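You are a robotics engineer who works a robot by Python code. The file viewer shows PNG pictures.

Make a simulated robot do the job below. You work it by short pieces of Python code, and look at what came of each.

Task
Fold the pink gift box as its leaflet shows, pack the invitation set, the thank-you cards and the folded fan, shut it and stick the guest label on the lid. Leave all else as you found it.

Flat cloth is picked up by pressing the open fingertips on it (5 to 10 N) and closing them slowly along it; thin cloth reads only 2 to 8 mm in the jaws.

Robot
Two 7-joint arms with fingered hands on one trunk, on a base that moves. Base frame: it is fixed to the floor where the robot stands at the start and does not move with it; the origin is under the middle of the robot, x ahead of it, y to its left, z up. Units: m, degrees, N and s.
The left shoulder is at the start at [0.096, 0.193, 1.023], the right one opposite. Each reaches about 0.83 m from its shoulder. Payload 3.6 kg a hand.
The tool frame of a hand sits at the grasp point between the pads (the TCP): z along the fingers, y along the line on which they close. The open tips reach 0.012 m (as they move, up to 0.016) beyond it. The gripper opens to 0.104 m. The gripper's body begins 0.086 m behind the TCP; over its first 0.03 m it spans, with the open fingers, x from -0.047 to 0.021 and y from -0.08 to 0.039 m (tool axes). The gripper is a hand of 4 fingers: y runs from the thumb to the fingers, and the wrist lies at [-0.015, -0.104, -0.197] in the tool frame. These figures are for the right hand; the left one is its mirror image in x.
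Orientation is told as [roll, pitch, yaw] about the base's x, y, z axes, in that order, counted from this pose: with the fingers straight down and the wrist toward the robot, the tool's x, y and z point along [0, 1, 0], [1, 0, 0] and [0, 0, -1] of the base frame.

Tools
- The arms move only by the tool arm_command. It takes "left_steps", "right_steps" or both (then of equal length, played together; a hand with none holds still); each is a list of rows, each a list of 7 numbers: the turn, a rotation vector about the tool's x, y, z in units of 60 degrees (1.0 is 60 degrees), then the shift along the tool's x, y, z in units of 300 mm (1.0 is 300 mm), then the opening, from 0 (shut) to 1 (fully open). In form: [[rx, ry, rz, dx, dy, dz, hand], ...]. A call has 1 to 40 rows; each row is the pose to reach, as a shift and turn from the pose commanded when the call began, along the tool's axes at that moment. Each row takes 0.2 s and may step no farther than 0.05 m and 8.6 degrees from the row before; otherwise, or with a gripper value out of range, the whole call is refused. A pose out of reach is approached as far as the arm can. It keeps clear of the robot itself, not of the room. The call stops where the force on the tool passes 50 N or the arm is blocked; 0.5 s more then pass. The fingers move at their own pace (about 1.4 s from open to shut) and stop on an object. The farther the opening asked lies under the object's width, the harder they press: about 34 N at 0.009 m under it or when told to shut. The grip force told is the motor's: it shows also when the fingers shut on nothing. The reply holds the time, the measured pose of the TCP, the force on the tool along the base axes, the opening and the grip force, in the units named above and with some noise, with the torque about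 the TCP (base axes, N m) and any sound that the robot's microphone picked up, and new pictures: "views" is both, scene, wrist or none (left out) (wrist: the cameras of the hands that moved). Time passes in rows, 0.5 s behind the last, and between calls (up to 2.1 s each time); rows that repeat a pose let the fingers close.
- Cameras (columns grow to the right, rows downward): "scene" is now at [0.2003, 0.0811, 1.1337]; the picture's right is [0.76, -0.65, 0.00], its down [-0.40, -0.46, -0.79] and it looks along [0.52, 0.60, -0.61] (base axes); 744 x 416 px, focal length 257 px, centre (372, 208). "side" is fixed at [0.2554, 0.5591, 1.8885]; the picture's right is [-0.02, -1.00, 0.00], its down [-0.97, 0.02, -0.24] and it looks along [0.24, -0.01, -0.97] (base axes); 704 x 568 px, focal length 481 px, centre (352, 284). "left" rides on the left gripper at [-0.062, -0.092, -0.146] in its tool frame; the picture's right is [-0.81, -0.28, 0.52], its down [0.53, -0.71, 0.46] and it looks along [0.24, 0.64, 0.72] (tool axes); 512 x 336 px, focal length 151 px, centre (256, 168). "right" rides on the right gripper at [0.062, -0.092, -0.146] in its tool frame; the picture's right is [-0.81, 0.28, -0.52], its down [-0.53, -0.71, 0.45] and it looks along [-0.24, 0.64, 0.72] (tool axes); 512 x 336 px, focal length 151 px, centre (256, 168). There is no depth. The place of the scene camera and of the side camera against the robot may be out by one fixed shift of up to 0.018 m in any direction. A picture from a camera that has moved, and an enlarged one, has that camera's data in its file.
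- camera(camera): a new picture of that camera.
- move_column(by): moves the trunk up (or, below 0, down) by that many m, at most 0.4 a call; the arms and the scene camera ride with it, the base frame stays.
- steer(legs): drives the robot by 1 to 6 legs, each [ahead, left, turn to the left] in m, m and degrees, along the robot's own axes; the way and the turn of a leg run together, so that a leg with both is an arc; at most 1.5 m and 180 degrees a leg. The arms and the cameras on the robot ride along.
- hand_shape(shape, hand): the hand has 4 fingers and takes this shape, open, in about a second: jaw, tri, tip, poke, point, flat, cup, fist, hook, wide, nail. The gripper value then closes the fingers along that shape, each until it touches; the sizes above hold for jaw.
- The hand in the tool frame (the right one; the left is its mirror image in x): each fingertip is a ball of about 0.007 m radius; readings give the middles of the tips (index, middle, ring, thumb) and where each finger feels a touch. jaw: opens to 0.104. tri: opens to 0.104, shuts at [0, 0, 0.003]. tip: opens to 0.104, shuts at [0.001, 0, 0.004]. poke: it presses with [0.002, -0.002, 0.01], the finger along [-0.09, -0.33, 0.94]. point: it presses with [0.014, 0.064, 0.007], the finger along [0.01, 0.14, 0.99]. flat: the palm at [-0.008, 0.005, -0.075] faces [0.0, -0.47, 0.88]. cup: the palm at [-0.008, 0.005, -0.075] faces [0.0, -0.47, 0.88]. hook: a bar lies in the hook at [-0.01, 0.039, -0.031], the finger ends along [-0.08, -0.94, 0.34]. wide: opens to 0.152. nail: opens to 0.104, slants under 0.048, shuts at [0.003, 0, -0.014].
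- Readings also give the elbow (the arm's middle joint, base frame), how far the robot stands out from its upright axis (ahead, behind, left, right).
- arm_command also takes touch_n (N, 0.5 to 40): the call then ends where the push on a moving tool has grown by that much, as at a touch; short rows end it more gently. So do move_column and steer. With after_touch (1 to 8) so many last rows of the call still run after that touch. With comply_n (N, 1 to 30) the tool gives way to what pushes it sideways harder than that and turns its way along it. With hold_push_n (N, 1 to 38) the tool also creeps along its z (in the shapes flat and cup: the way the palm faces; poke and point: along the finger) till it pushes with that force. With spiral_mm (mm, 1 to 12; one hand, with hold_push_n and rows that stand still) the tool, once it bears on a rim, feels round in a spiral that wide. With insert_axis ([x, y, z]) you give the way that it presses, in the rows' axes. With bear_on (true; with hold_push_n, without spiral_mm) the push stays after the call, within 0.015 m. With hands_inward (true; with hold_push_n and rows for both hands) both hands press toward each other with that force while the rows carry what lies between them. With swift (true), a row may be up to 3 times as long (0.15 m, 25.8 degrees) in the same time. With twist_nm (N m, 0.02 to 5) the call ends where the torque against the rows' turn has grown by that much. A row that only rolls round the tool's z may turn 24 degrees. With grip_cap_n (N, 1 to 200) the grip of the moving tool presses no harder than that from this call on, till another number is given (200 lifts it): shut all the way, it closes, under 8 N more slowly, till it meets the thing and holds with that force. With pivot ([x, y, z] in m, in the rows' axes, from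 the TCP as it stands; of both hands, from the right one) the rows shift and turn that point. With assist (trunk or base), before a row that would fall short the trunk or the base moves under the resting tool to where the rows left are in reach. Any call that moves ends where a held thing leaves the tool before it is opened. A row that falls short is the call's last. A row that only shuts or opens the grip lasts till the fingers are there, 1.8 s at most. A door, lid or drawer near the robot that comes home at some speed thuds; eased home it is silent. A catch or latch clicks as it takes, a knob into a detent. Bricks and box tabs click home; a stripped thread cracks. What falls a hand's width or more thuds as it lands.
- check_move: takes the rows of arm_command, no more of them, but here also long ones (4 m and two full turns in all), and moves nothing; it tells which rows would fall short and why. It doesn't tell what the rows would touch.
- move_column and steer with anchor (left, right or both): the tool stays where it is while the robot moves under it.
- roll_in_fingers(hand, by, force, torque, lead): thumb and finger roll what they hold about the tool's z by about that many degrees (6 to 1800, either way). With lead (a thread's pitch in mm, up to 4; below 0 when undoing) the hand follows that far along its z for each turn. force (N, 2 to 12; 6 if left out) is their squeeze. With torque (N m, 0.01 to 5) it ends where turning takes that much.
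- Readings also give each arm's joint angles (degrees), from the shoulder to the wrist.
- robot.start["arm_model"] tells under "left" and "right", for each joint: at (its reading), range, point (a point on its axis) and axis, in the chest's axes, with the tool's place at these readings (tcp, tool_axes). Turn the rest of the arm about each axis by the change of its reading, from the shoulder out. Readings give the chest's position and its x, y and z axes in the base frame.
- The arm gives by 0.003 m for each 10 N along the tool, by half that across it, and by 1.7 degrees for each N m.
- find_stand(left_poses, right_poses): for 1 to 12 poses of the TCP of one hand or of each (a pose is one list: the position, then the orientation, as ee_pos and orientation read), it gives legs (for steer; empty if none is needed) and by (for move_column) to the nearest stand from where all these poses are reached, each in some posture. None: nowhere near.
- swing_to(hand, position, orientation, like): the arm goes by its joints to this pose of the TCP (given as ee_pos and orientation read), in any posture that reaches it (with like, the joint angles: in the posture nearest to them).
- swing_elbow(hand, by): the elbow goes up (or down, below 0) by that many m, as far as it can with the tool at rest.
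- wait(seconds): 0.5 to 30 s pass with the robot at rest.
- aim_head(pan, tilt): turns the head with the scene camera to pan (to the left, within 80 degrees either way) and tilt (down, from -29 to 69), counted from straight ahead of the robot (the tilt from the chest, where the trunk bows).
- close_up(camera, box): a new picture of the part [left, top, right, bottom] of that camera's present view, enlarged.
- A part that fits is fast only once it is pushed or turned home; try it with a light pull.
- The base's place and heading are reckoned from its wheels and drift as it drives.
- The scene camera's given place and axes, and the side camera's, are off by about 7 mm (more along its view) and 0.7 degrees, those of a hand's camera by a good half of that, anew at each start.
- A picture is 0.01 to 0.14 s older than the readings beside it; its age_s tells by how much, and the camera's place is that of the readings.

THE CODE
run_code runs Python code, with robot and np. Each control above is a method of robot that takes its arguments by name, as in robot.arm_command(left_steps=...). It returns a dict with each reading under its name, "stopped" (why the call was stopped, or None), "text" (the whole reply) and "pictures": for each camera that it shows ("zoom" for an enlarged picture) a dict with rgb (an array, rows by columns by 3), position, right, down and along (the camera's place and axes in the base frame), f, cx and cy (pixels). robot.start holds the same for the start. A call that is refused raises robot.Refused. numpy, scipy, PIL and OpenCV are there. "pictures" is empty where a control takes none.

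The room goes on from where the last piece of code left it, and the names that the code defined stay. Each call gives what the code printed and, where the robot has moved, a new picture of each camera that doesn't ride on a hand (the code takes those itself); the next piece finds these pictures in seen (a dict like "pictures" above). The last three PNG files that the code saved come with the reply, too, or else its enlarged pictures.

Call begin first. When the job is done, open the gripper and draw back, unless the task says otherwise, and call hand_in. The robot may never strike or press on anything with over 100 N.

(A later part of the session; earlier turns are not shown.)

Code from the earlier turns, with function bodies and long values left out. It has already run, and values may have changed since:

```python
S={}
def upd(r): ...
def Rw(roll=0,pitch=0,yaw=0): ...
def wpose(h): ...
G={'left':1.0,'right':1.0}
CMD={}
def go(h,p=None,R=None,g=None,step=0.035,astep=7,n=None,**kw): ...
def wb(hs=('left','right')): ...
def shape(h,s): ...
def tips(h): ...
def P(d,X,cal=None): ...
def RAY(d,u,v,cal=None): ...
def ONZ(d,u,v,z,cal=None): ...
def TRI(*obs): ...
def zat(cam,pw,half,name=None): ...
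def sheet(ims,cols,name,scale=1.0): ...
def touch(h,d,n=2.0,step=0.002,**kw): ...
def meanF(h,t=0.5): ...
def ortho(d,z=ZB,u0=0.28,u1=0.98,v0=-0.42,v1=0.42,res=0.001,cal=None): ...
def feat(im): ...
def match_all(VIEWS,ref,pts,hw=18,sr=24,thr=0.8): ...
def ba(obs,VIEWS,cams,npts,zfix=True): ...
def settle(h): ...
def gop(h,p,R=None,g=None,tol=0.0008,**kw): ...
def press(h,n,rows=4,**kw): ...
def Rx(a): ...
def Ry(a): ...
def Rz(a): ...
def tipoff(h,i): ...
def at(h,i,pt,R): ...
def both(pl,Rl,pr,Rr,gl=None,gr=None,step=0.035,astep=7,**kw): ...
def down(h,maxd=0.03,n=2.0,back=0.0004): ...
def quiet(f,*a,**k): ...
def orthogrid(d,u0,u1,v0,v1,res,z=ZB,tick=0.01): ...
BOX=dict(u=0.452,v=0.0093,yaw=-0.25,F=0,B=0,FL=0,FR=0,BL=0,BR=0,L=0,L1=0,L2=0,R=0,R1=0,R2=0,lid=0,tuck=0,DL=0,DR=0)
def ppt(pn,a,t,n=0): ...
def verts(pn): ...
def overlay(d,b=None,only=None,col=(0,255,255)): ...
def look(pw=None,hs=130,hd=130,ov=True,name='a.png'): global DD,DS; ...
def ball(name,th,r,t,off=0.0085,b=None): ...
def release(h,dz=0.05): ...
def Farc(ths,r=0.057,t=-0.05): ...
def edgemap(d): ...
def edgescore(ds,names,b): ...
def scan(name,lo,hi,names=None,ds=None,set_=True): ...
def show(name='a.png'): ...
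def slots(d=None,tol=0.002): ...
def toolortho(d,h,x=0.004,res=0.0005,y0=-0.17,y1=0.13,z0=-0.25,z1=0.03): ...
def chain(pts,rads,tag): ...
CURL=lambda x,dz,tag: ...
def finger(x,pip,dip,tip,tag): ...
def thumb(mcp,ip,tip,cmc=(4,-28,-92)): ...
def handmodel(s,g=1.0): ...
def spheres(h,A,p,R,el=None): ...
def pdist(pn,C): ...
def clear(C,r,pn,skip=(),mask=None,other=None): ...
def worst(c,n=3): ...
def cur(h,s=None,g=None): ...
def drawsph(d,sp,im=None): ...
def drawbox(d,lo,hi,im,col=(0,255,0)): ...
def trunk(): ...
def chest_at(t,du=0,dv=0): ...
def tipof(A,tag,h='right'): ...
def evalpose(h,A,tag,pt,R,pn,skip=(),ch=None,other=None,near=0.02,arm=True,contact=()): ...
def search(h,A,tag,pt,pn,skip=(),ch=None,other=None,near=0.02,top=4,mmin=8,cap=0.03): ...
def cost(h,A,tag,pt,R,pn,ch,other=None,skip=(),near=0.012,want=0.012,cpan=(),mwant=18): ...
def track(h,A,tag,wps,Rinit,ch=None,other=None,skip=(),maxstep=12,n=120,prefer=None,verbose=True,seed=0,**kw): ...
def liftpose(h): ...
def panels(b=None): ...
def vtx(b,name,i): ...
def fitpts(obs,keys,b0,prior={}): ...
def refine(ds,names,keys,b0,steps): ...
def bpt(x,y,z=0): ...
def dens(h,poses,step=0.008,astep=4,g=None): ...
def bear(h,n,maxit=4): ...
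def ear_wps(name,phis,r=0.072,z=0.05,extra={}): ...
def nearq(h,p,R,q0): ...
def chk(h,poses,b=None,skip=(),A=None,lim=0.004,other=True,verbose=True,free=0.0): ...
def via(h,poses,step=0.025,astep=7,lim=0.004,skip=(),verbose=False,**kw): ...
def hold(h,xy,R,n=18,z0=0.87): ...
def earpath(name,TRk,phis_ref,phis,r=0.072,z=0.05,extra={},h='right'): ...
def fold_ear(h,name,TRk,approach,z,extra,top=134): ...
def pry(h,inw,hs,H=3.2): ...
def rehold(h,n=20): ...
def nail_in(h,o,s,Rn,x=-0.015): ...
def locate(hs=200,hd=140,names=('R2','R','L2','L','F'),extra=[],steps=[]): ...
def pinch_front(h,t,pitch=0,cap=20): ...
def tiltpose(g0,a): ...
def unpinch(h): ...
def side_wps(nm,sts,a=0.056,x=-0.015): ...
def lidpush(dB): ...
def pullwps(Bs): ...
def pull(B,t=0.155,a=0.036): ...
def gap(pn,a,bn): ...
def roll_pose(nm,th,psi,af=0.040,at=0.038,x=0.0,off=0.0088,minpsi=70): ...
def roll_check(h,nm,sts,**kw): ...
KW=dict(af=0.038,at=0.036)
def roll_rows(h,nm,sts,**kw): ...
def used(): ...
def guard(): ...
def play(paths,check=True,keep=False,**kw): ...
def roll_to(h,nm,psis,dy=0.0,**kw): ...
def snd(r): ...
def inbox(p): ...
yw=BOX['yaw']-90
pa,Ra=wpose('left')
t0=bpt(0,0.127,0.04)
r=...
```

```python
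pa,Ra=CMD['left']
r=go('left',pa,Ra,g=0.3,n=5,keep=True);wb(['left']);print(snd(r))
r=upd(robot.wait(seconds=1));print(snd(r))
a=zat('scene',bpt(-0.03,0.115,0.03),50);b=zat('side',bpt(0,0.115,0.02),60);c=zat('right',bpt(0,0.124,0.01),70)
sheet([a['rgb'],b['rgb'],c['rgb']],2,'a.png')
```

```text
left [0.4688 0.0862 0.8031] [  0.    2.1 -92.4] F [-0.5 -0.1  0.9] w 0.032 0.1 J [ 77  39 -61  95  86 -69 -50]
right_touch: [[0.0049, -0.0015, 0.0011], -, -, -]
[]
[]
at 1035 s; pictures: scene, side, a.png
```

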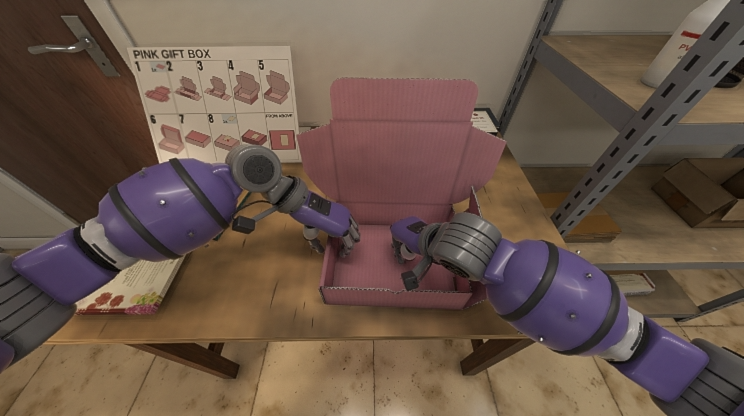

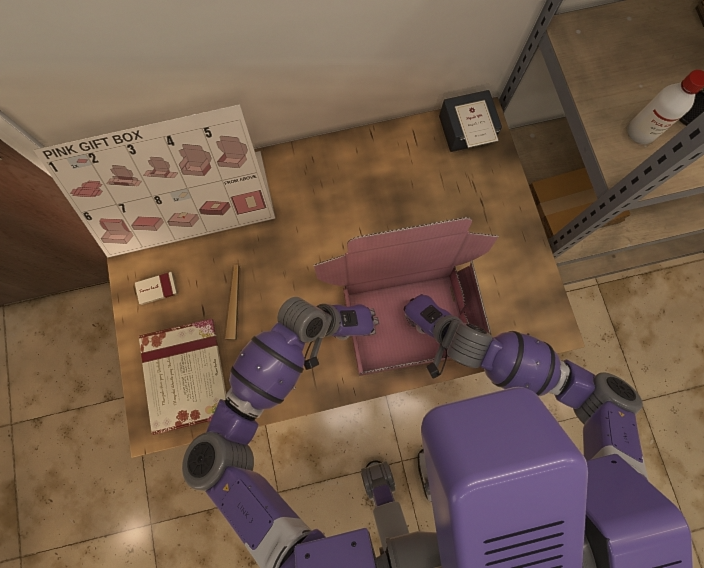

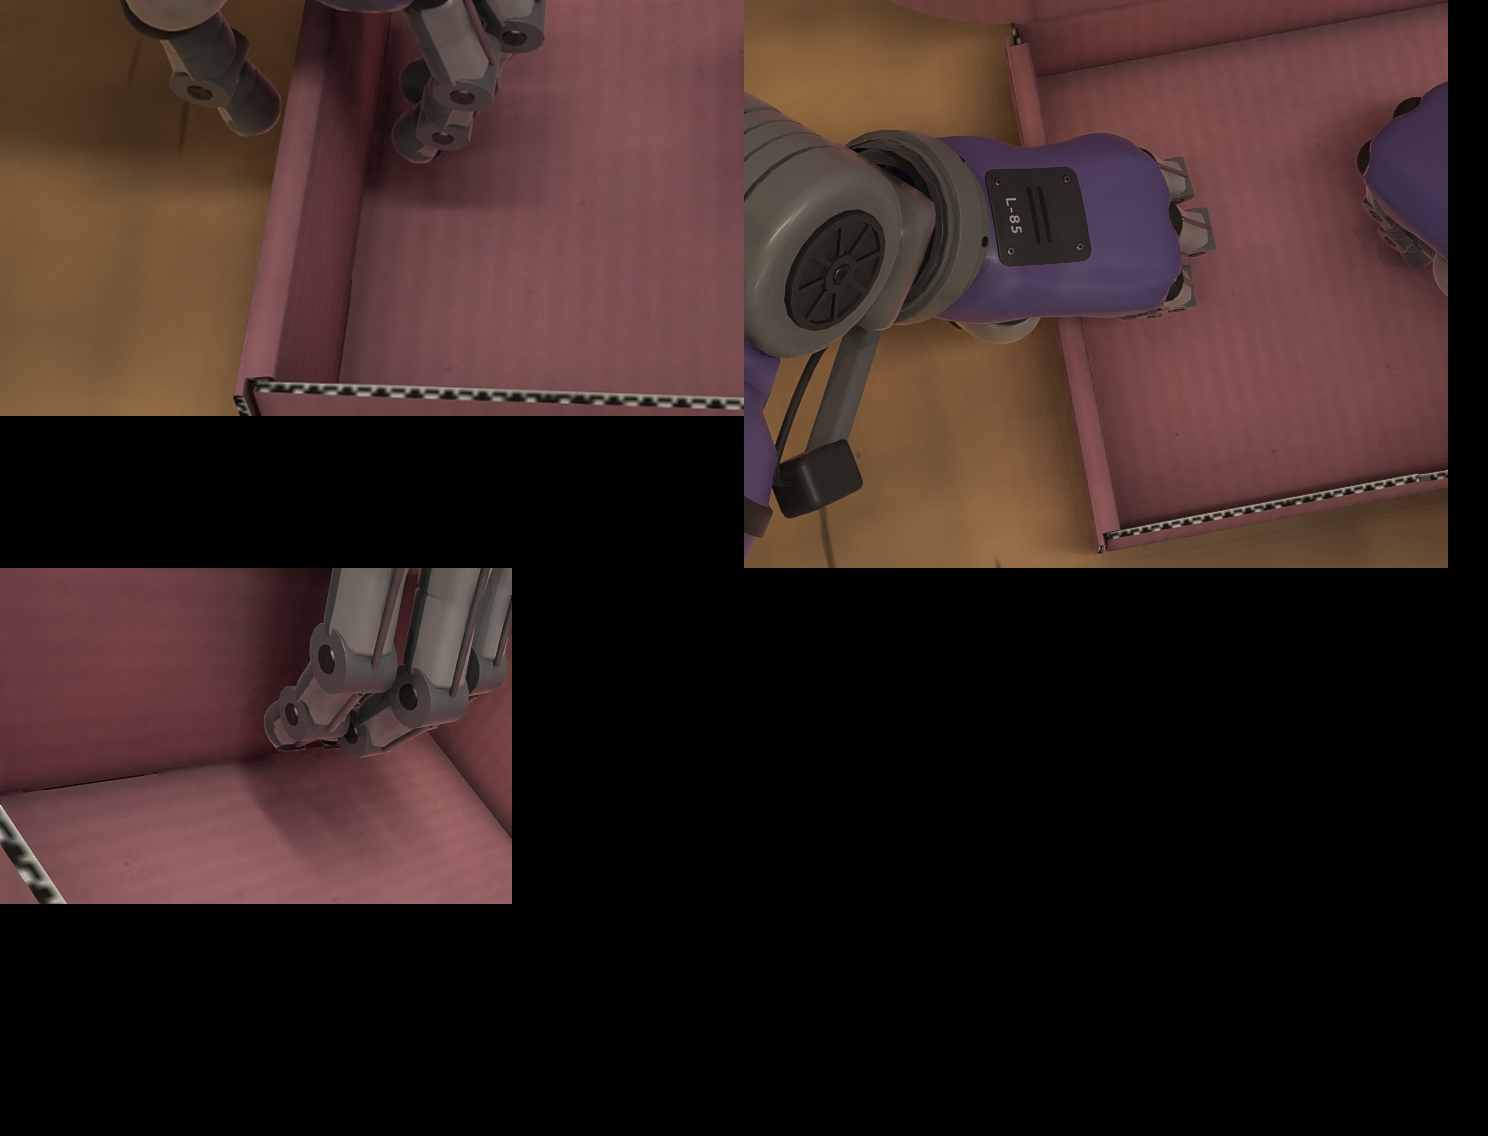

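```python
BOX.update(L=90,L1=90,L2=90,B=89,F=90,FL=90,BL=90)
pa,Ra=CMD['left'];go('left',pa+[0,0,0.075],Ra,step=0.012)
go('left',pa+[0,0.06,0.10],Ra,g=0.0,n=5)
release('right',0.03)
pa,Ra=CMD['right']
via('right',[(np.array([0.462,-0.05,0.88]),Ra),(np.array([0.465,-0.07,0.945]),Ra),(np.array([0.465,-0.29,0.945]),Rw(0,-15,50))],verbose=True,lim=0.002)
look(hs=130,hd=120,ov=False)
BOX.update(refine([DS,DD],['F','L','L2','R','R2','B'],['u','v','yaw','F','B'],BOX,[0.0007,0.0007,0.2,0.7,0.7]))
BOX.update(refine([DS,DD],['R','R2'],['R','R1','R2'],BOX,[1,2,2]))
BOX.update(refine([DS,DD],['lid','DL','DR','tuck'],['lid','DL','DR','tuck'],BOX,[1,1.5,1.5,1.5]))
for e in ['FR','BR']: scan(e,75,110)
sheet([overlay(DS),overlay(DD)],2,'a.png')
STS=[(63,45),(75,50),(88,58),(90,70),(90,85),(90,100),(90,115),(90,130),(90,145),(90,160),(90,170),(90,180)]
RP=roll_check('right','R',STS,**KW)
```

```text
clear R2:19 base:39 table:42
{'u': 0.4642, 'v': -0.0432, 'yaw': -2.3275, 'F': 91.294, 'B': 88.0626} 0.69
{'R': 62.6698, 'R1': 22.8416, 'R2': 22.3466} 0.91
{'lid': -4.6121, 'DL': 3.95, 'DR': 7.6143, 'tuck': 4.8754} 0.39
FR [(94.0, 0.78), (77.5, 0.36)]
BR [(91.0, 0.87), (96.0, 0.6), (78.5, 0.37)]
(63, 45) [ 0.457 -0.229  0.843] [ -0. -55.  88.] g 0.61 m 11 R2:-1 R1:31 R:36 table:41 BR:49 post:53 [  51.   34.   -3.   57.  123. -103.  -97.]
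(75, 50) [ 0.458 -0.202  0.846] [ -0. -55.  88.] g 0.61 m 16 R2:-1 R:26 R1:28 BR:41 table:44 FR:46 [ 49.  33.  -6.  63. 125. -98. -95.]
(88, 58) [ 0.459 -0.171  0.84 ] [ -0. -55.  88.] g 0.61 m 21 R2:-1 R:8 BR:15 FR:19 R1:26 table:38 [ 48.  33.  -9.  67. 126. -93. -96.]
(90, 70) [ 0.459 -0.162  0.832] [ -0. -55.  88.] g 0.61 m 22 R2:-1 R:1 BR:6 FR:10 R1:28 base:29 [ 48.  31. -10.  66. 124. -93. -96.]
(90, 85) [ 0.459 -0.159  0.828] [ -0. -47.  88.] g 0.57 m 24 R2:-1 R:0 BR:6 FR:10 R1:26 base:29 [ 46.  31.  -8.  72. 117. -90. -91.]
(90, 100) [ 0.46  -0.158  0.823] [  0. -40.  88.] g 0.51 m 25 R2:-1 R:0 BR:6 FR:10 R1:24 base:29 [ 46.  31.  -6.  78. 108. -89. -86.]
(90, 115) [ 0.46  -0.158  0.818] [  0. -32.  88.] g 0.45 m 25 R2:-1 R:0 BR:6 FR:10 R1:21 base:29 [ 46.  30.  -5.  83. 100. -90. -81.]
(90, 130) [ 0.46  -0.159  0.813] [  0. -25.  88.] g 0.38 m 23 R2:-1 R:0 BR:6 FR:10 R1:19 base:29 [ 46.  29.  -5.  87.  91. -91. -77.]
(90, 145) [ 0.459 -0.161  0.808] [ -0. -17.  88.] g 0.29 m 24 R2:-1 R:0 BR:6 FR:10 R1:16 base:29 [ 47.  31.  -9.  91.  86. -90. -72.]
(90, 160) [ 0.459 -0.164  0.805] [  0. -10.  88.] g 0.21 m 24 R2:-1 R:0 BR:6 FR:9 R1:13 base:29 [ 49.  33. -13.  94.  81. -90. -68.]
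(90, 170) [ 0.459 -0.167  0.803] [ 0. -5. 88.] g 0.15 m 21 R2:-0 R:0 FR:3 BR:6 R1:11 base:28 [ 50.  31. -13.  96.  75. -93. -65.]
(90, 180) [ 0.459 -0.17   0.802] [-0.  0. 88.] g 0.08 m 18 FR:-3 R2:-0 R:0 BR:2 R1:9 base:27 [ 51.  30. -13.  97.  70. -96. -63.]
at 1043 s; pictures: scene, side, a.png
```

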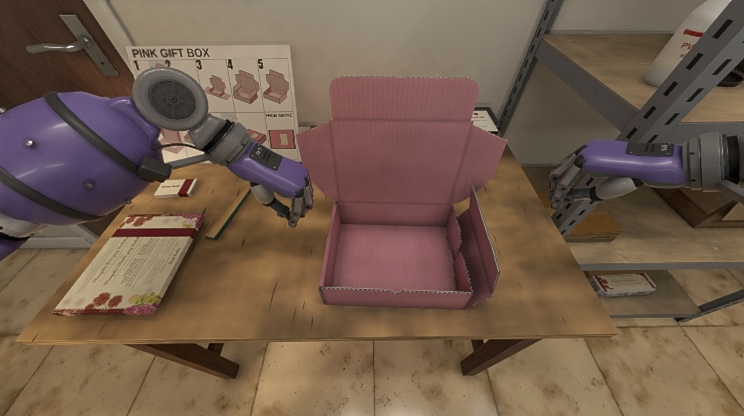

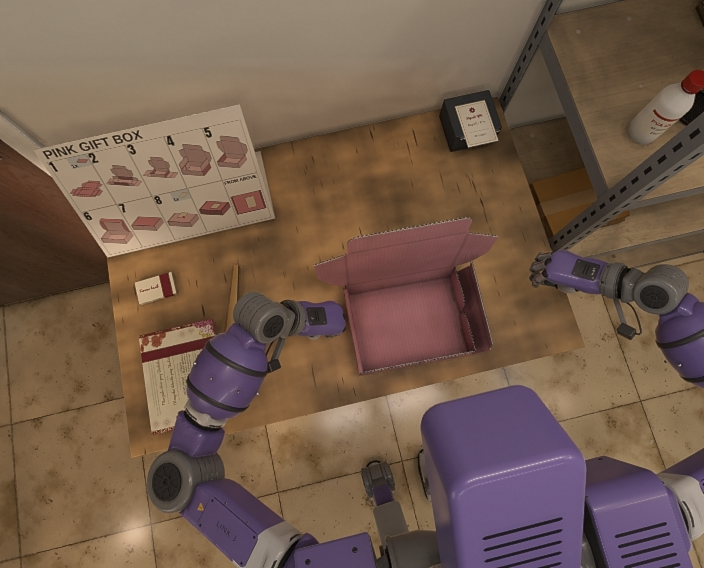

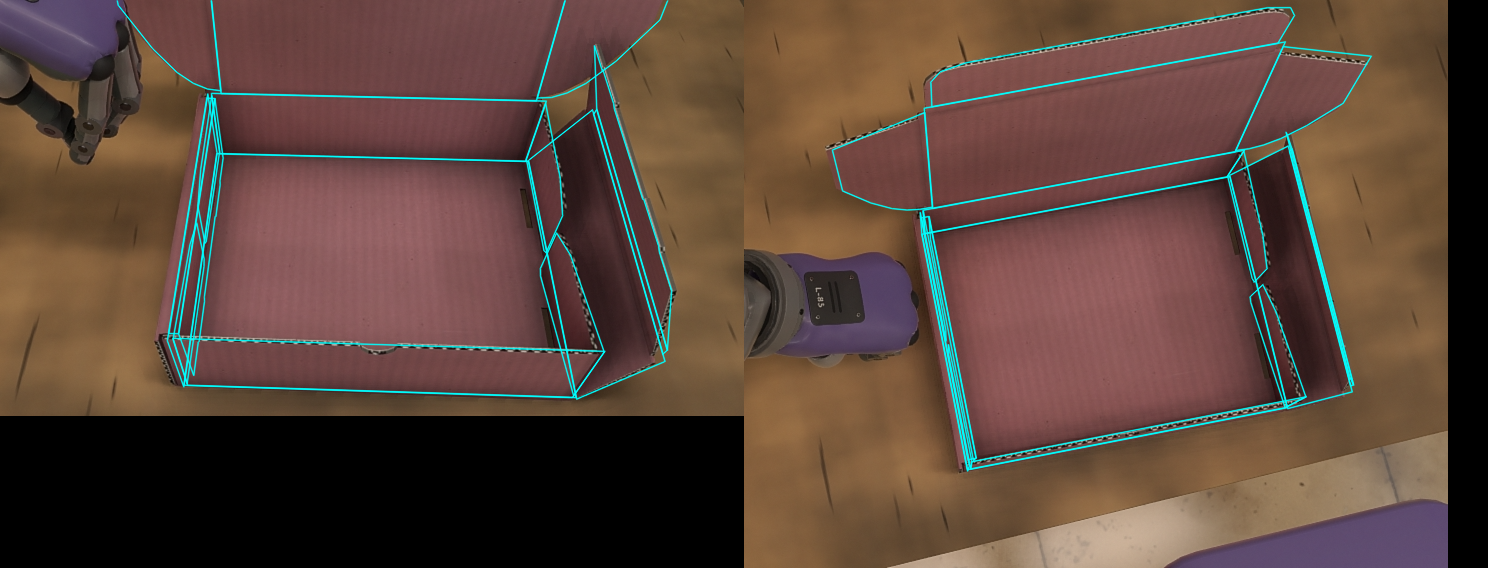

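```python
slots(DD);slots(DS)
if abs(BOX['v']+0.0432)<1e-4: BOX.update(u=0.4645,v=-0.0404,yaw=-2.55)
BOX.update(refine([DS,DD],['R','R2'],['R','R1','R2'],BOX,[1,2,2]))
print(BOX)
shape('right','jaw') if S['right_shape']!='jaw' else None
ps,Rs,gs,_=roll_pose('R',BOX['R'],BOX['R1']+BOX['R2'],**KW)
via('right',[(ps+[0,-0.06,0.06],Rz(-20)@Rs,gs),(ps+[0,-0.035,0.01],Rz(-12)@Rs,gs),(ps+[0,-0.015,0.003],Rz(-4)@Rs,gs)],lim=0.003,verbose=True)
Rh=Rw(0,0,-25);ph=bpt(0.0,0.01,0)
via('left',[(np.array([0.465,0.10,0.90]),Rw(0,0,-50))],verbose=True)
hold('left',ph,Rh,n=18,z0=0.89);wb()
look(hs=130,hd=120)
```

```text
no slot fit 1
no slot fit 1
{'R': 64.9816, 'R1': 24.2621, 'R2': 14.8007} 0.94
{'u': 0.4645, 'v': -0.0404, 'yaw': -2.55, 'F': 91.29396873989377, 'B': 88.06256616470563, 'FL': 90, 'FR': 94.0, 'BL': 90, 'BR': 91.0, 'L': 90, 'L1': 90, 'L2': 90, 'R': 64.98157709301343, 'R1': 24.262125483420043, 'R2': 14.80070315816359, 'lid': -4.6121279072456165, 'tuck': 4.875384539034831, 'DL': 3.950006821643596, 'DR': 7.614250549409562, 'z': 0.7625, 'pitch': 0, 'roll': 0}
clear R2:26 R1:27 R:31
clear L1:51 L:53 L2:53
bear [-1.2  2.  16.6] [ 0.4671 -0.0334  0.775 ]
left [ 0.4671 -0.0334  0.775 ] [ -0.2  -0.7 -24.8] F [-0.6  2.7 16.7] w 0.0 33.7 J [ 70  23 -71 108  19 -73  51]
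right [ 0.455  -0.24    0.8477] [ -0.5 -54.8  83.6] F [ 0.1 -0.3  0.2] w 0.0612 0.0 J [ 47  38  -7  61 130 -97 -98]
at 1059 s; pictures: scene, side, a.png
```

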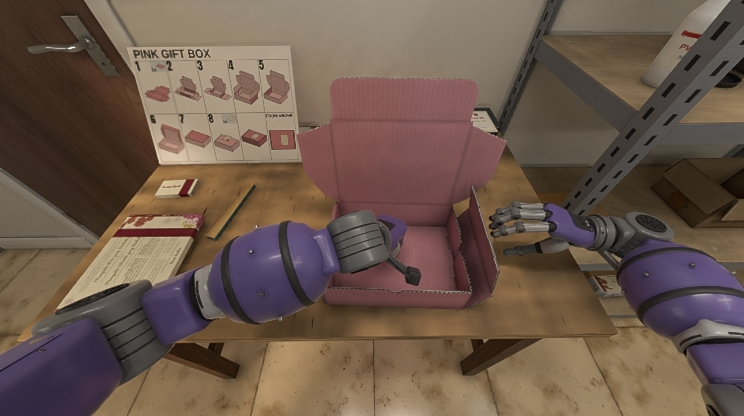

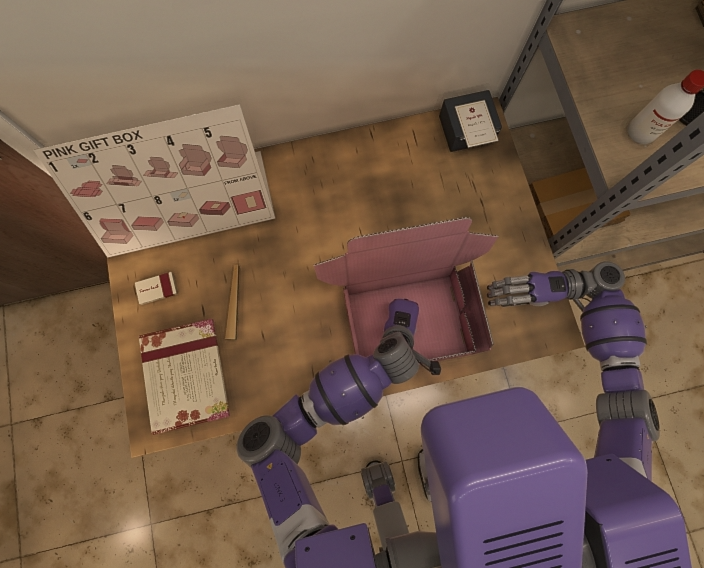

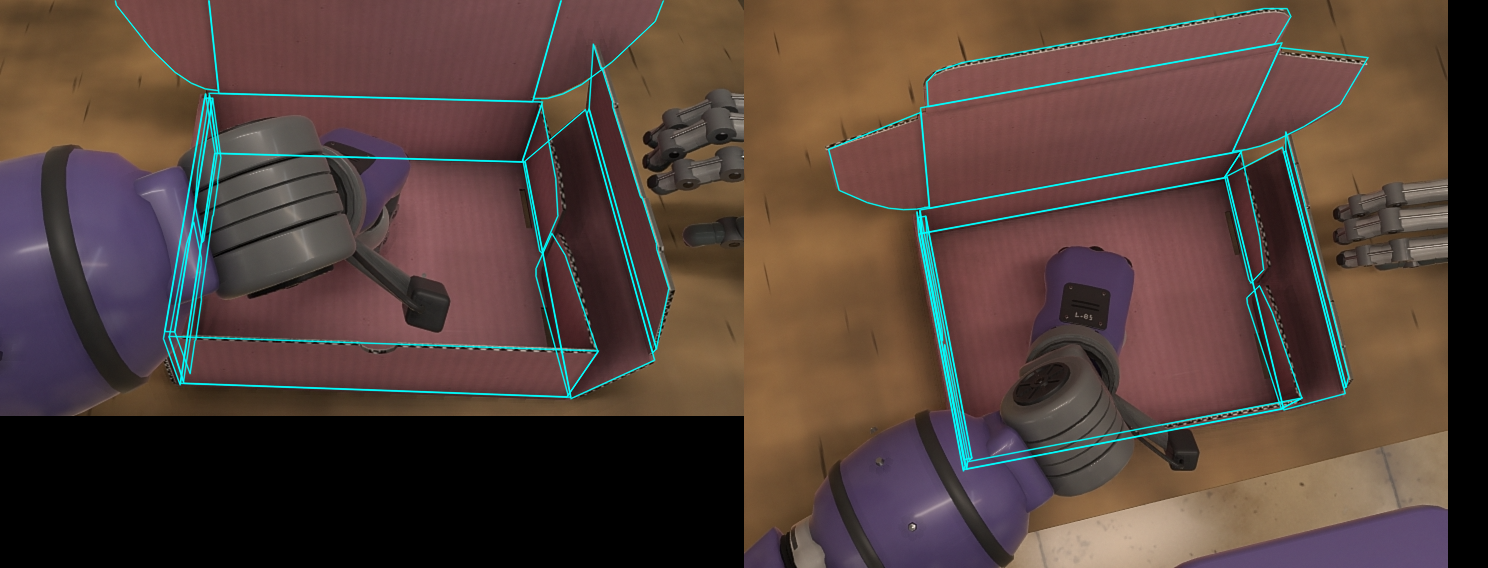

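```python
BOX.update(v=-0.0415,R=63,R1=23,R2=22)
Cl,rl,_=cur('left');mn=9
for th,psi in STS:
    pn=roll_pose('R',th,psi,**KW)[3];mn=min(mn,(pdist(pn['R2'],Cl)-rl).min())
print('flap to left hand',mn)
assert mn>0.008
rows=roll_rows('right','R',[(63,45),(70,47),(76,50),(82,54),(88,58),(90,64),(90,70)],**KW)
rows=[(p+[0,-0.001,0],R,g) for p,R,g in rows]
r=play({'right':dens('right',rows,0.006,4)},touch_n=12,grip_cap_n=30,keep=True);wb(['left','right'])
BOX.update(R=90,R1=35,R2=35)
if not r['stopped']:
    r=roll_to('right','R',[80,88,96,105,115],dy=0.001)
look(bpt(0,-0.08,0.05),hs=110,hd=100,ov=False)
```

```text
flap to left hand 0.0329366633965477
left [ 0.467  -0.0335  0.775 ] [ -0.1  -0.7 -24.8] F [-1.2  2.  16.5] w 0.0 34.0 J [ 70  23 -71 108  19 -73  51]
right [ 0.4596 -0.1619  0.8319] [ -0.3 -55.2  87.8] F [-0.9 -1.7  2.8] w 0.0625 0.0 J [ 48  31 -10  65 125 -92 -97]
right_touch: [-, [-0.0106, 0.0405, 0.0118], -, -]
left [ 0.4671 -0.0336  0.775 ] [ -0.3  -0.8 -24.9] F [-1.8  2.  16.2] w 0.0 33.9 J [ 70  23 -71 108  19 -73  51]
right [ 0.4594 -0.1578  0.8197] [ -0.5 -32.4  87.8] F [-0.1 -0.2  2.8] w 0.0441 4.6 J [ 48  39 -18  82 111 -80 -84]
right_touch: [[0.0064, 0.0274, 0.0063], [-0.0122, 0.0281, 0.0105], -, [0.0001, -0.0199, 0.0058]]
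[]
at 1065 s; pictures: scene, side, a.png
```

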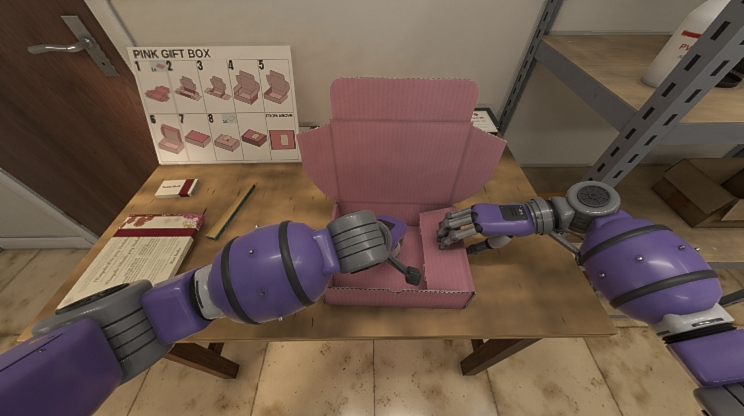

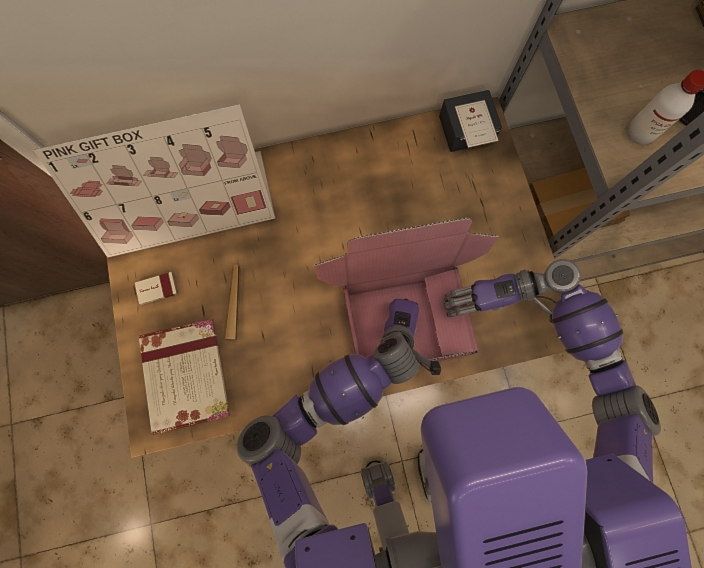

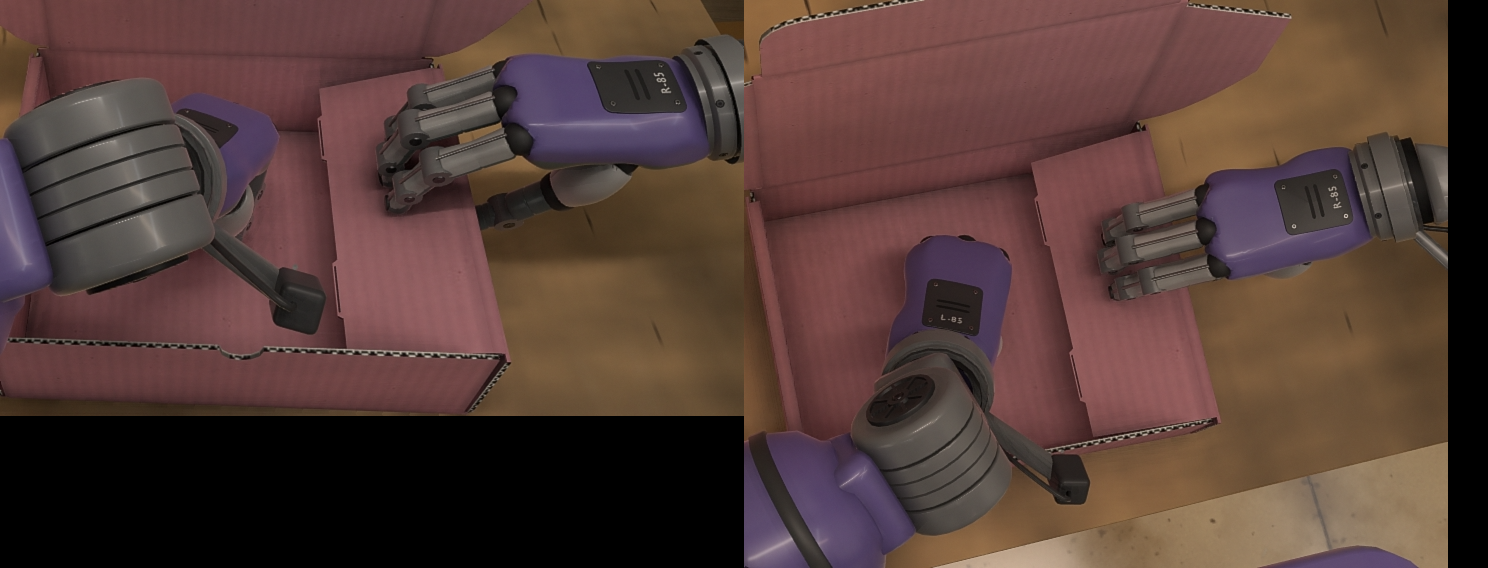

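```python
for s,af,at in ((125,0.040,0.034),(135,0.042,0.032),(145,0.044,0.030),(153,0.046,0.029),(160,0.048,0.028)):
    KW=dict(af=af,at=at)
    r=roll_to('right','R',[s],dy=0.0015)
    if r['stopped']: rehold('left',18)
print([inbox(t) for t in tips('right')])
look(bpt(0,-0.08,0.03),hs=80,hd=80,ov=False)
```

```text
stopped: stopped in row 2 (right hand): the held thing left the tool; the commanded pose is now the measured one
left [ 0.4693 -0.0333  0.774 ] [ -0.3  -0.9 -24.9] F [ 0.5 -0.2  2.3] w 0.0 34.1 J [ 70  23 -71 108  18 -73  51]
right [ 0.4608 -0.1569  0.8149] [ -0.2 -27.9  87.7] F [-1.1  0.5  3.7] w 0.0467 0.1 J [ 49  40 -20  85 107 -79 -81]
right_touch: [[0.0051, 0.026, 0.0069], [-0.0113, 0.0262, 0.0079], -, -]
[]
bear [-0.3  2.6 17.4] [ 0.4682 -0.0344  0.7754]
left [ 0.4682 -0.0344  0.7753] [ -0.4  -1.5 -24.7] F [-0.7  2.2 16.9] w 0.0 34.1 J [ 70  23 -71 107  18 -73  51]
right [ 0.4583 -0.157   0.8085] [ -0.2 -22.6  87.5] F [0.7 0.9 4.6] w 0.0389 5.0 J [ 50  41 -22  88 102 -78 -77]
right_touch: [[0.0052, 0.0226, 0.0057], [-0.0109, 0.0221, 0.0061], [-0.0283, 0.021, 0.0024], [-0.0001, -0.0161, 0.0056]]
[]
left [ 0.4682 -0.0344  0.7754] [ -0.4  -1.5 -24.7] F [-0.4  2.1 17.5] w 0.0 33.7 J [ 70  23 -71 107  18 -73  51]
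right [ 0.4592 -0.1595  0.8048] [ -0.4 -17.8  87.7] F [-0.7  1.4  4.6] w 0.0354 6.5 J [ 51  42 -24  90  98 -77 -74]
right_touch: [[0.0059, 0.0218, 0.0059], [-0.0118, 0.0207, 0.0066], [-0.028, 0.0199, 0.0032], -]
[]
left [ 0.4683 -0.0344  0.7753] [ -0.3  -1.3 -24.8] F [-0.8  2.1 17.5] w 0.0 33.7 J [ 70  23 -71 107  18 -73  51]
right [ 0.4592 -0.1622  0.7996] [ -0.3 -12.1  87.5] F [ 0.8 -1.7  3.8] w 0.0273 3.1 J [ 53  43 -27  92  93 -77 -69]
right_touch: [[0.0058, 0.0141, 0.0042], [-0.012, 0.0141, 0.0039], -, [-0.0004, -0.0095, 0.0029]]
[]
left [ 0.4682 -0.0344  0.7754] [ -0.4  -1.3 -24.8] F [ 0.4  2.2 17.6] w 0.0 33.8 J [ 70  23 -71 107  18 -73  51]
right [ 0.4591 -0.1621  0.7964] [-0.4 -7.2 87.8] F [-1.1  3.3  4.2] w 0.0242 4.4 J [ 54  43 -29  94  88 -78 -66]
right_touch: [[0.006, 0.0151, 0.0045], [-0.0104, 0.0156, 0.0051], [-0.0281, 0.0135, 0.0017], [-0.0003, -0.009, 0.0035]]
[]
[array([-0.0059, -0.101 ,  0.0325]), array([ 0.0114, -0.1001,  0.0323]), array([ 0.0279, -0.102 ,  0.0363]), array([-0.    , -0.1356,  0.0299])]
at 1076 s; pictures: scene, side, a.png
```

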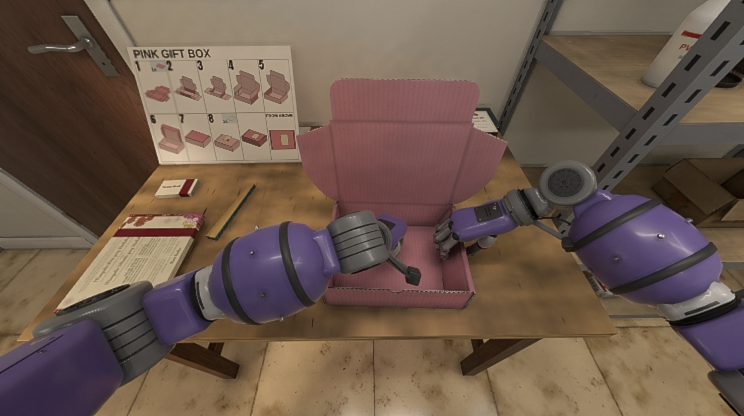

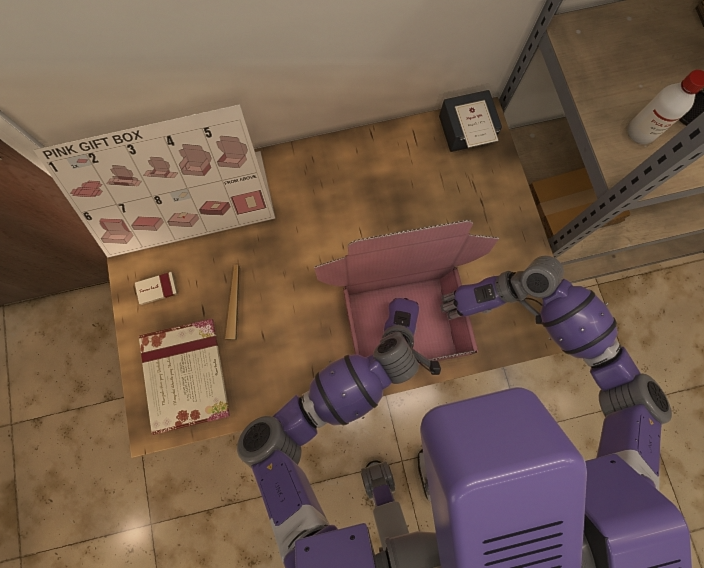

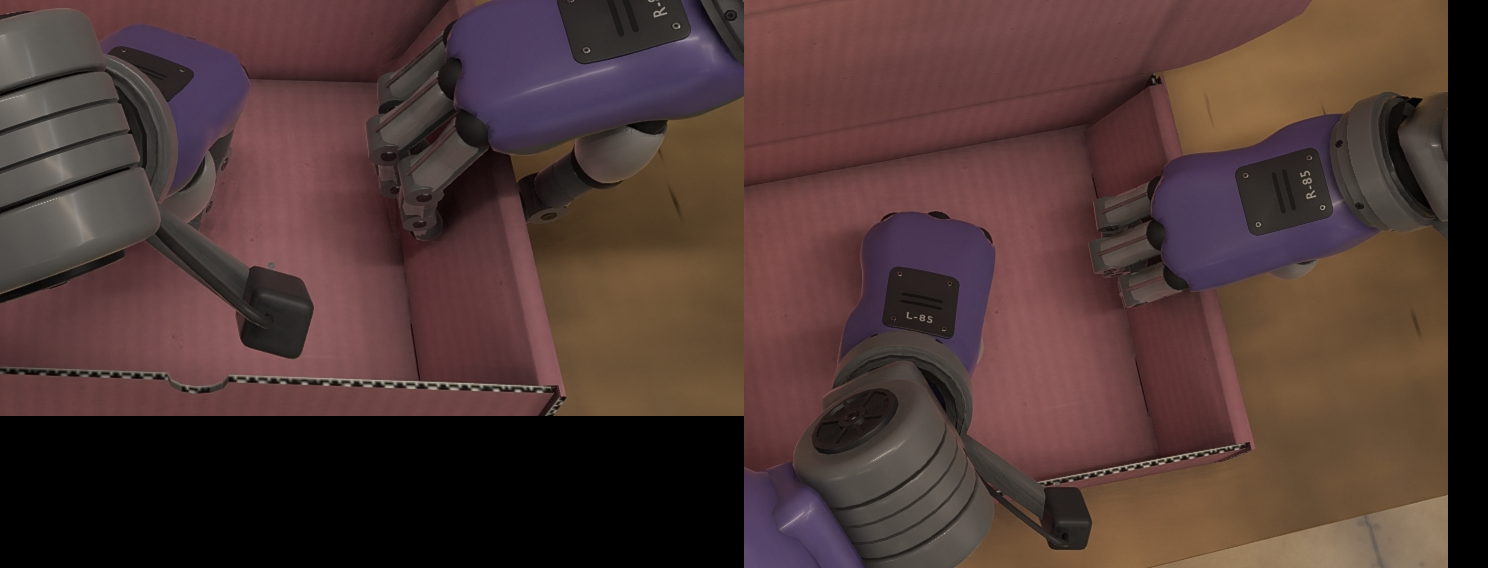

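```python
yw=BOX['yaw']+90
def sq(h,nm,pit,zz,g=0.0,**kw):
    w=S[h+'_grip_width'];s=1 if nm=='L' else -1
    p=bpt(0,s*(0.1305-max(w+0.002,0.009)/2),0);p[2]=zz
    r=go(h,p,Rw(0,pit,BOX['yaw']-90*s),g=g,n=4,keep=True,**kw);wb([h]);print(snd(r),S[h+'_moment']);return r
sq('right','R',5,0.7945,g=G['right'])
rehold('left',18)
sq('right','R',4,0.7955,grip_cap_n=200)
for pit in (-1,-6,-11,-16,-20):
    r=sq('right','R',pit,0.7965)
    if r['stopped']: rehold('left',18)
    if S['right_grip_width']<0.0085: break
look(bpt(0,-0.08,0.03),hs=80,hd=80,ov=False)
```

```text
right [ 0.4592 -0.1595  0.7946] [-0.2  4.8 87.5] F [-0.9  2.2  1.4] w 0.0252 1.1 J [ 60  42 -36  98  77 -81 -55]
right_touch: [[0.0061, 0.0149, 0.0059], [-0.0111, 0.0152, 0.0057], [-0.0282, 0.0132, 0.0032], [0.0003, -0.0108, 0.0023]]
[] [0.06, 0.0, 0.01]
hold ok [-0.5  2.8 16.9]
right [ 0.4592 -0.1644  0.7938] [ 0.1  4.4 87.3] F [  1.  -11.2   0.1] w 0.0158 33.6 J [ 59  42 -35  98  78 -81 -56]
right_touch: [[0.0048, 0.0083, 0.0025], [-0.0112, 0.0074, 0.0035], [-0.0282, 0.0078, -0.0007], [-0.0005, -0.0062, 0.0007]]
[] [-0.01, -0.04, 0.05]
right [ 0.4592 -0.1659  0.7938] [ 0.2 -0.6 87.5] F [ 2.1 -1.6  0.3] w 0.0096 34.7 J [ 57  43 -32  96  83 -79 -60]
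right_touch: [[0.0111, 0.0064, 0.0031], [-0.0101, 0.0061, 0.0012], [-0.0271, 0.0058, -0.0007], [0.0022, -0.0028, 0.0009]]
[] [-0.04, -0.03, -0.04]
right [ 0.4577 -0.1664  0.7932] [ 0.5 -5.6 87.7] F [-1.6  0.7  0.1] w 0.01 34.8 J [ 55  43 -30  94  88 -78 -65]
right_touch: [[0.0036, 0.0076, 0.0015], [-0.0112, 0.0075, 0.0027], [-0.0272, 0.0069, -0.0017], [0.0017, -0.0022, 0.0004]]
[] [-0.07, 0.04, 0.2]
right [ 0.4577 -0.1668  0.7933] [  0.2 -10.5  87.7] F [-2.4 -1.4 -0.9] w 0.0102 33.9 J [ 53  43 -27  92  92 -78 -69]
right_touch: [[0.001, 0.007, 0.002], [-0.0115, 0.0067, 0.0016], [-0.0267, 0.0072, -0.0013], [0.0001, -0.0015, 0.0009]]
[] [-0.15, 0.09, 0.26]
right [ 0.4577 -0.1665  0.7933] [  0.4 -15.6  87.7] F [-1.6 -3.  -0.7] w 0.0101 33.9 J [ 51  42 -25  89  97 -78 -74]
right_touch: [[0.0014, 0.0067, 0.0017], [-0.0117, 0.0065, 0.0007], [-0.0277, 0.0071, -0.0006], [-0.0004, -0.0032, 0.0016]]
[] [-0.24, 0.1, 0.28]
right [ 0.4574 -0.1668  0.7932] [  0.3 -19.1  87.6] F [-1.5 -3.1 -1.4] w 0.0103 33.7 J [ 50  42 -23  87 100 -78 -77]
right_touch: [[0.0019, 0.0071, 0.0013], [-0.0123, 0.0077, 0.0009], [-0.028, 0.0076, -0.0024], [-0.0013, -0.0029, 0.0025]]
[] [-0.32, 0.14, 0.26]
at 1086 s; pictures: scene, side, a.png
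```

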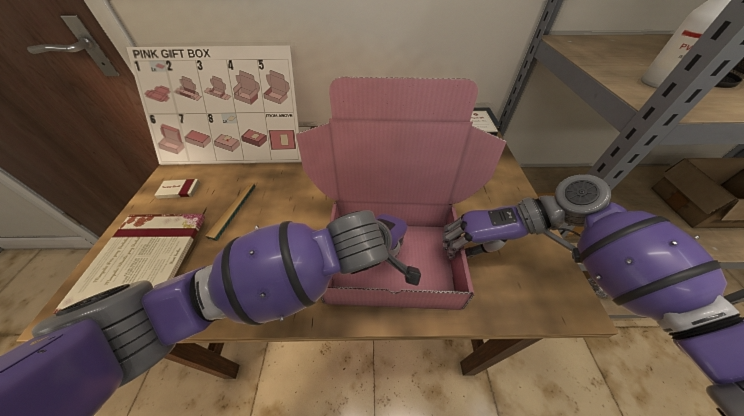

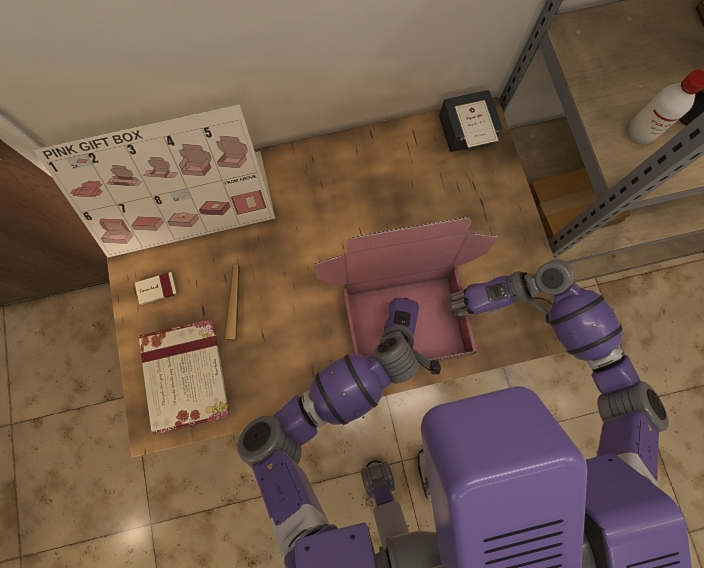

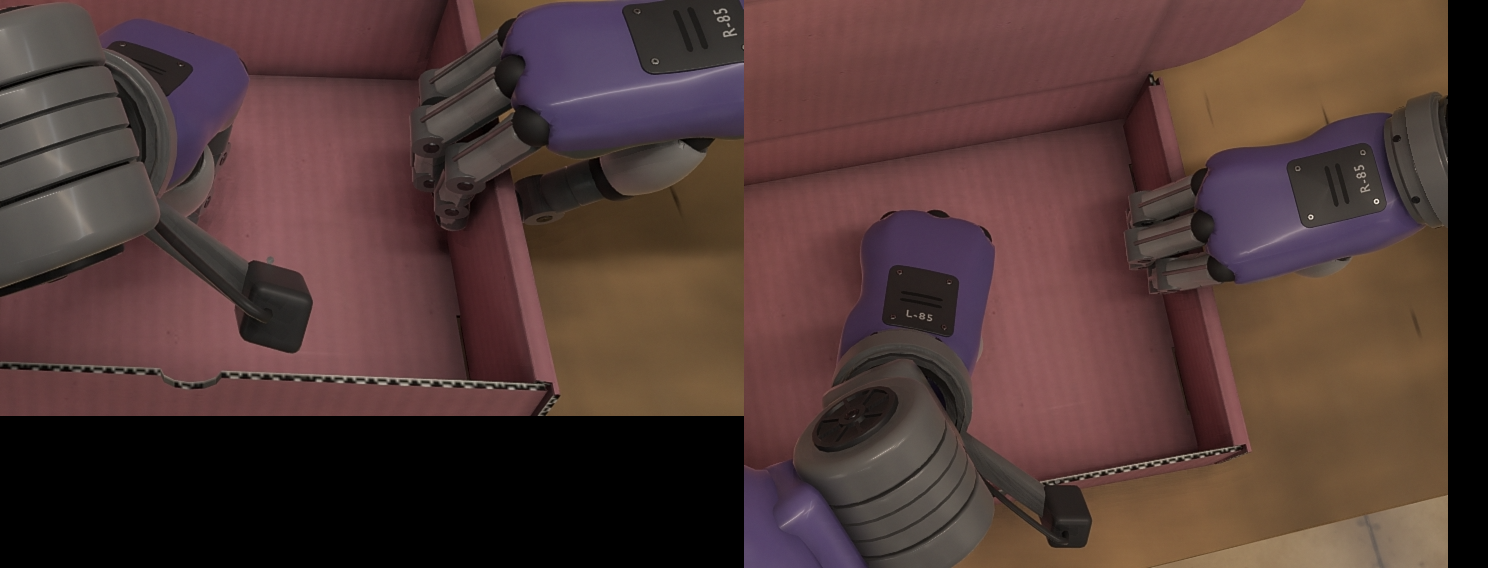

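```python
for pit in (-12,-4,4):
    r=sq('right','R',pit,0.7935)
pa,Ra=CMD['right']
r=go('right',pa,Ra,g=0.3,n=5,keep=True);wb(['right']);print(snd(r))
BOX.update(R=90,R1=90,R2=90,FR=90,BR=90)
go('right',pa+[0,0,0.075],Ra,step=0.012)
a=zat('scene',bpt(0,-0.115,0.03),60);b=zat('side',bpt(0,-0.115,0.02),60);c=zat('left',bpt(0,-0.124,0.0),90)
sheet([a['rgb'],b['rgb'],c['rgb']],3,'a.png')
```

```text
right [ 0.4576 -0.1661  0.7932] [  0.2 -12.1  87.8] F [-3.3 -2.8 -0.8] w 0.011 34.4 J [ 52  42 -26  91  93 -78 -71]
right_touch: [[0.0012, 0.0078, 0.0026], [-0.0112, 0.0073, 0.0011], [-0.0282, 0.0074, -0.0022], [-0.0006, -0.0028, 0.0023]]
[] [-0.15, 0.11, 0.25]
right [ 0.457  -0.166   0.7945] [-0.1 -4.3 87.6] F [-3.4 -1.6  0.2] w 0.0107 33.5 J [ 55  43 -30  95  86 -78 -63]
right_touch: [[0.0009, 0.0067, 0.0024], [-0.0109, 0.0063, 0.0007], [-0.0285, 0.0058, -0.0024], [-0.0007, -0.0037, 0.0015]]
[] [-0.1, 0.12, 0.17]
right [ 0.4578 -0.1653  0.7933] [-0.2  3.7 87.7] F [-1.6  1.4  2.9] w 0.0099 33.8 J [ 59  42 -35  98  78 -81 -57]
right_touch: [[0.0057, 0.0059, 0.0032], [-0.0113, 0.0059, 0.001], [-0.0268, 0.0041, -0.0025], [-0.0001, -0.0032, 0.0007]]
[] [0.02, 0.08, 0.1]
right [ 0.4594 -0.1668  0.7922] [-0.3  3.9 87.5] F [-0.8 -0.   0. ] w 0.0303 0.1 J [ 59  42 -35  98  78 -81 -57]
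heard: click, click, click, click
['heard: click, click, click, click']
at 1094 s; pictures: scene, side
```

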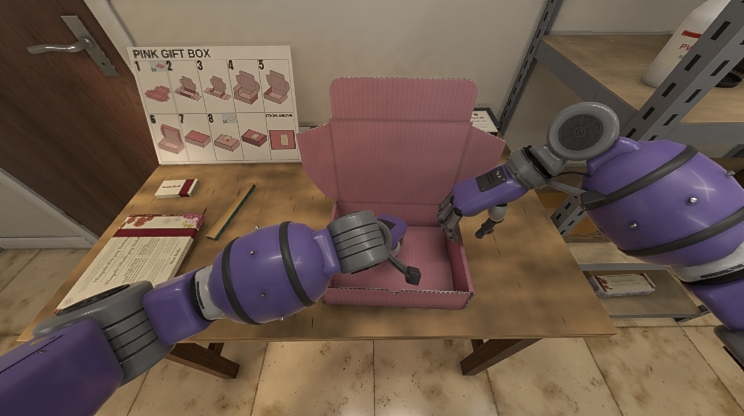

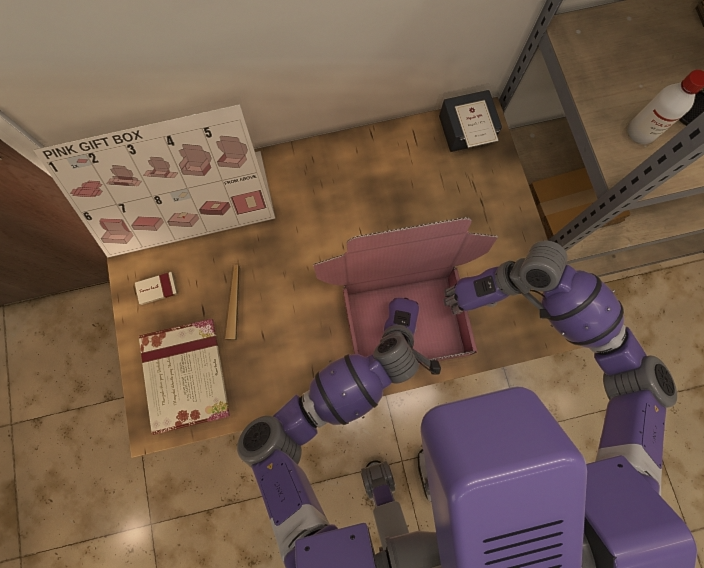

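```python
pa,Ra=CMD['right'];via('right',[(np.array([0.45,-0.27,0.92]),Rw(0,-15,50),0.3)],verbose=True)
release('left',0.03);pa,Ra=CMD['left']
via('left',[(np.array([0.467,-0.03,0.88]),Ra),(np.array([0.47,0.16,0.90]),Rw(0,-10,-30))],verbose=True)
look(hs=110,hd=100,ov=False)
a=zat('side',[0.55,0.45,0.78],120);b=zat('scene',[0.55,0.45,0.78],120)
sheet([b['rgb'],a['rgb']],2,'b.png')
```

```text
clear R1:27 R2:29 R:29
clear base:41 L1:43 L2:44
at 1099 s; pictures: scene, side, a.png, b.png
```

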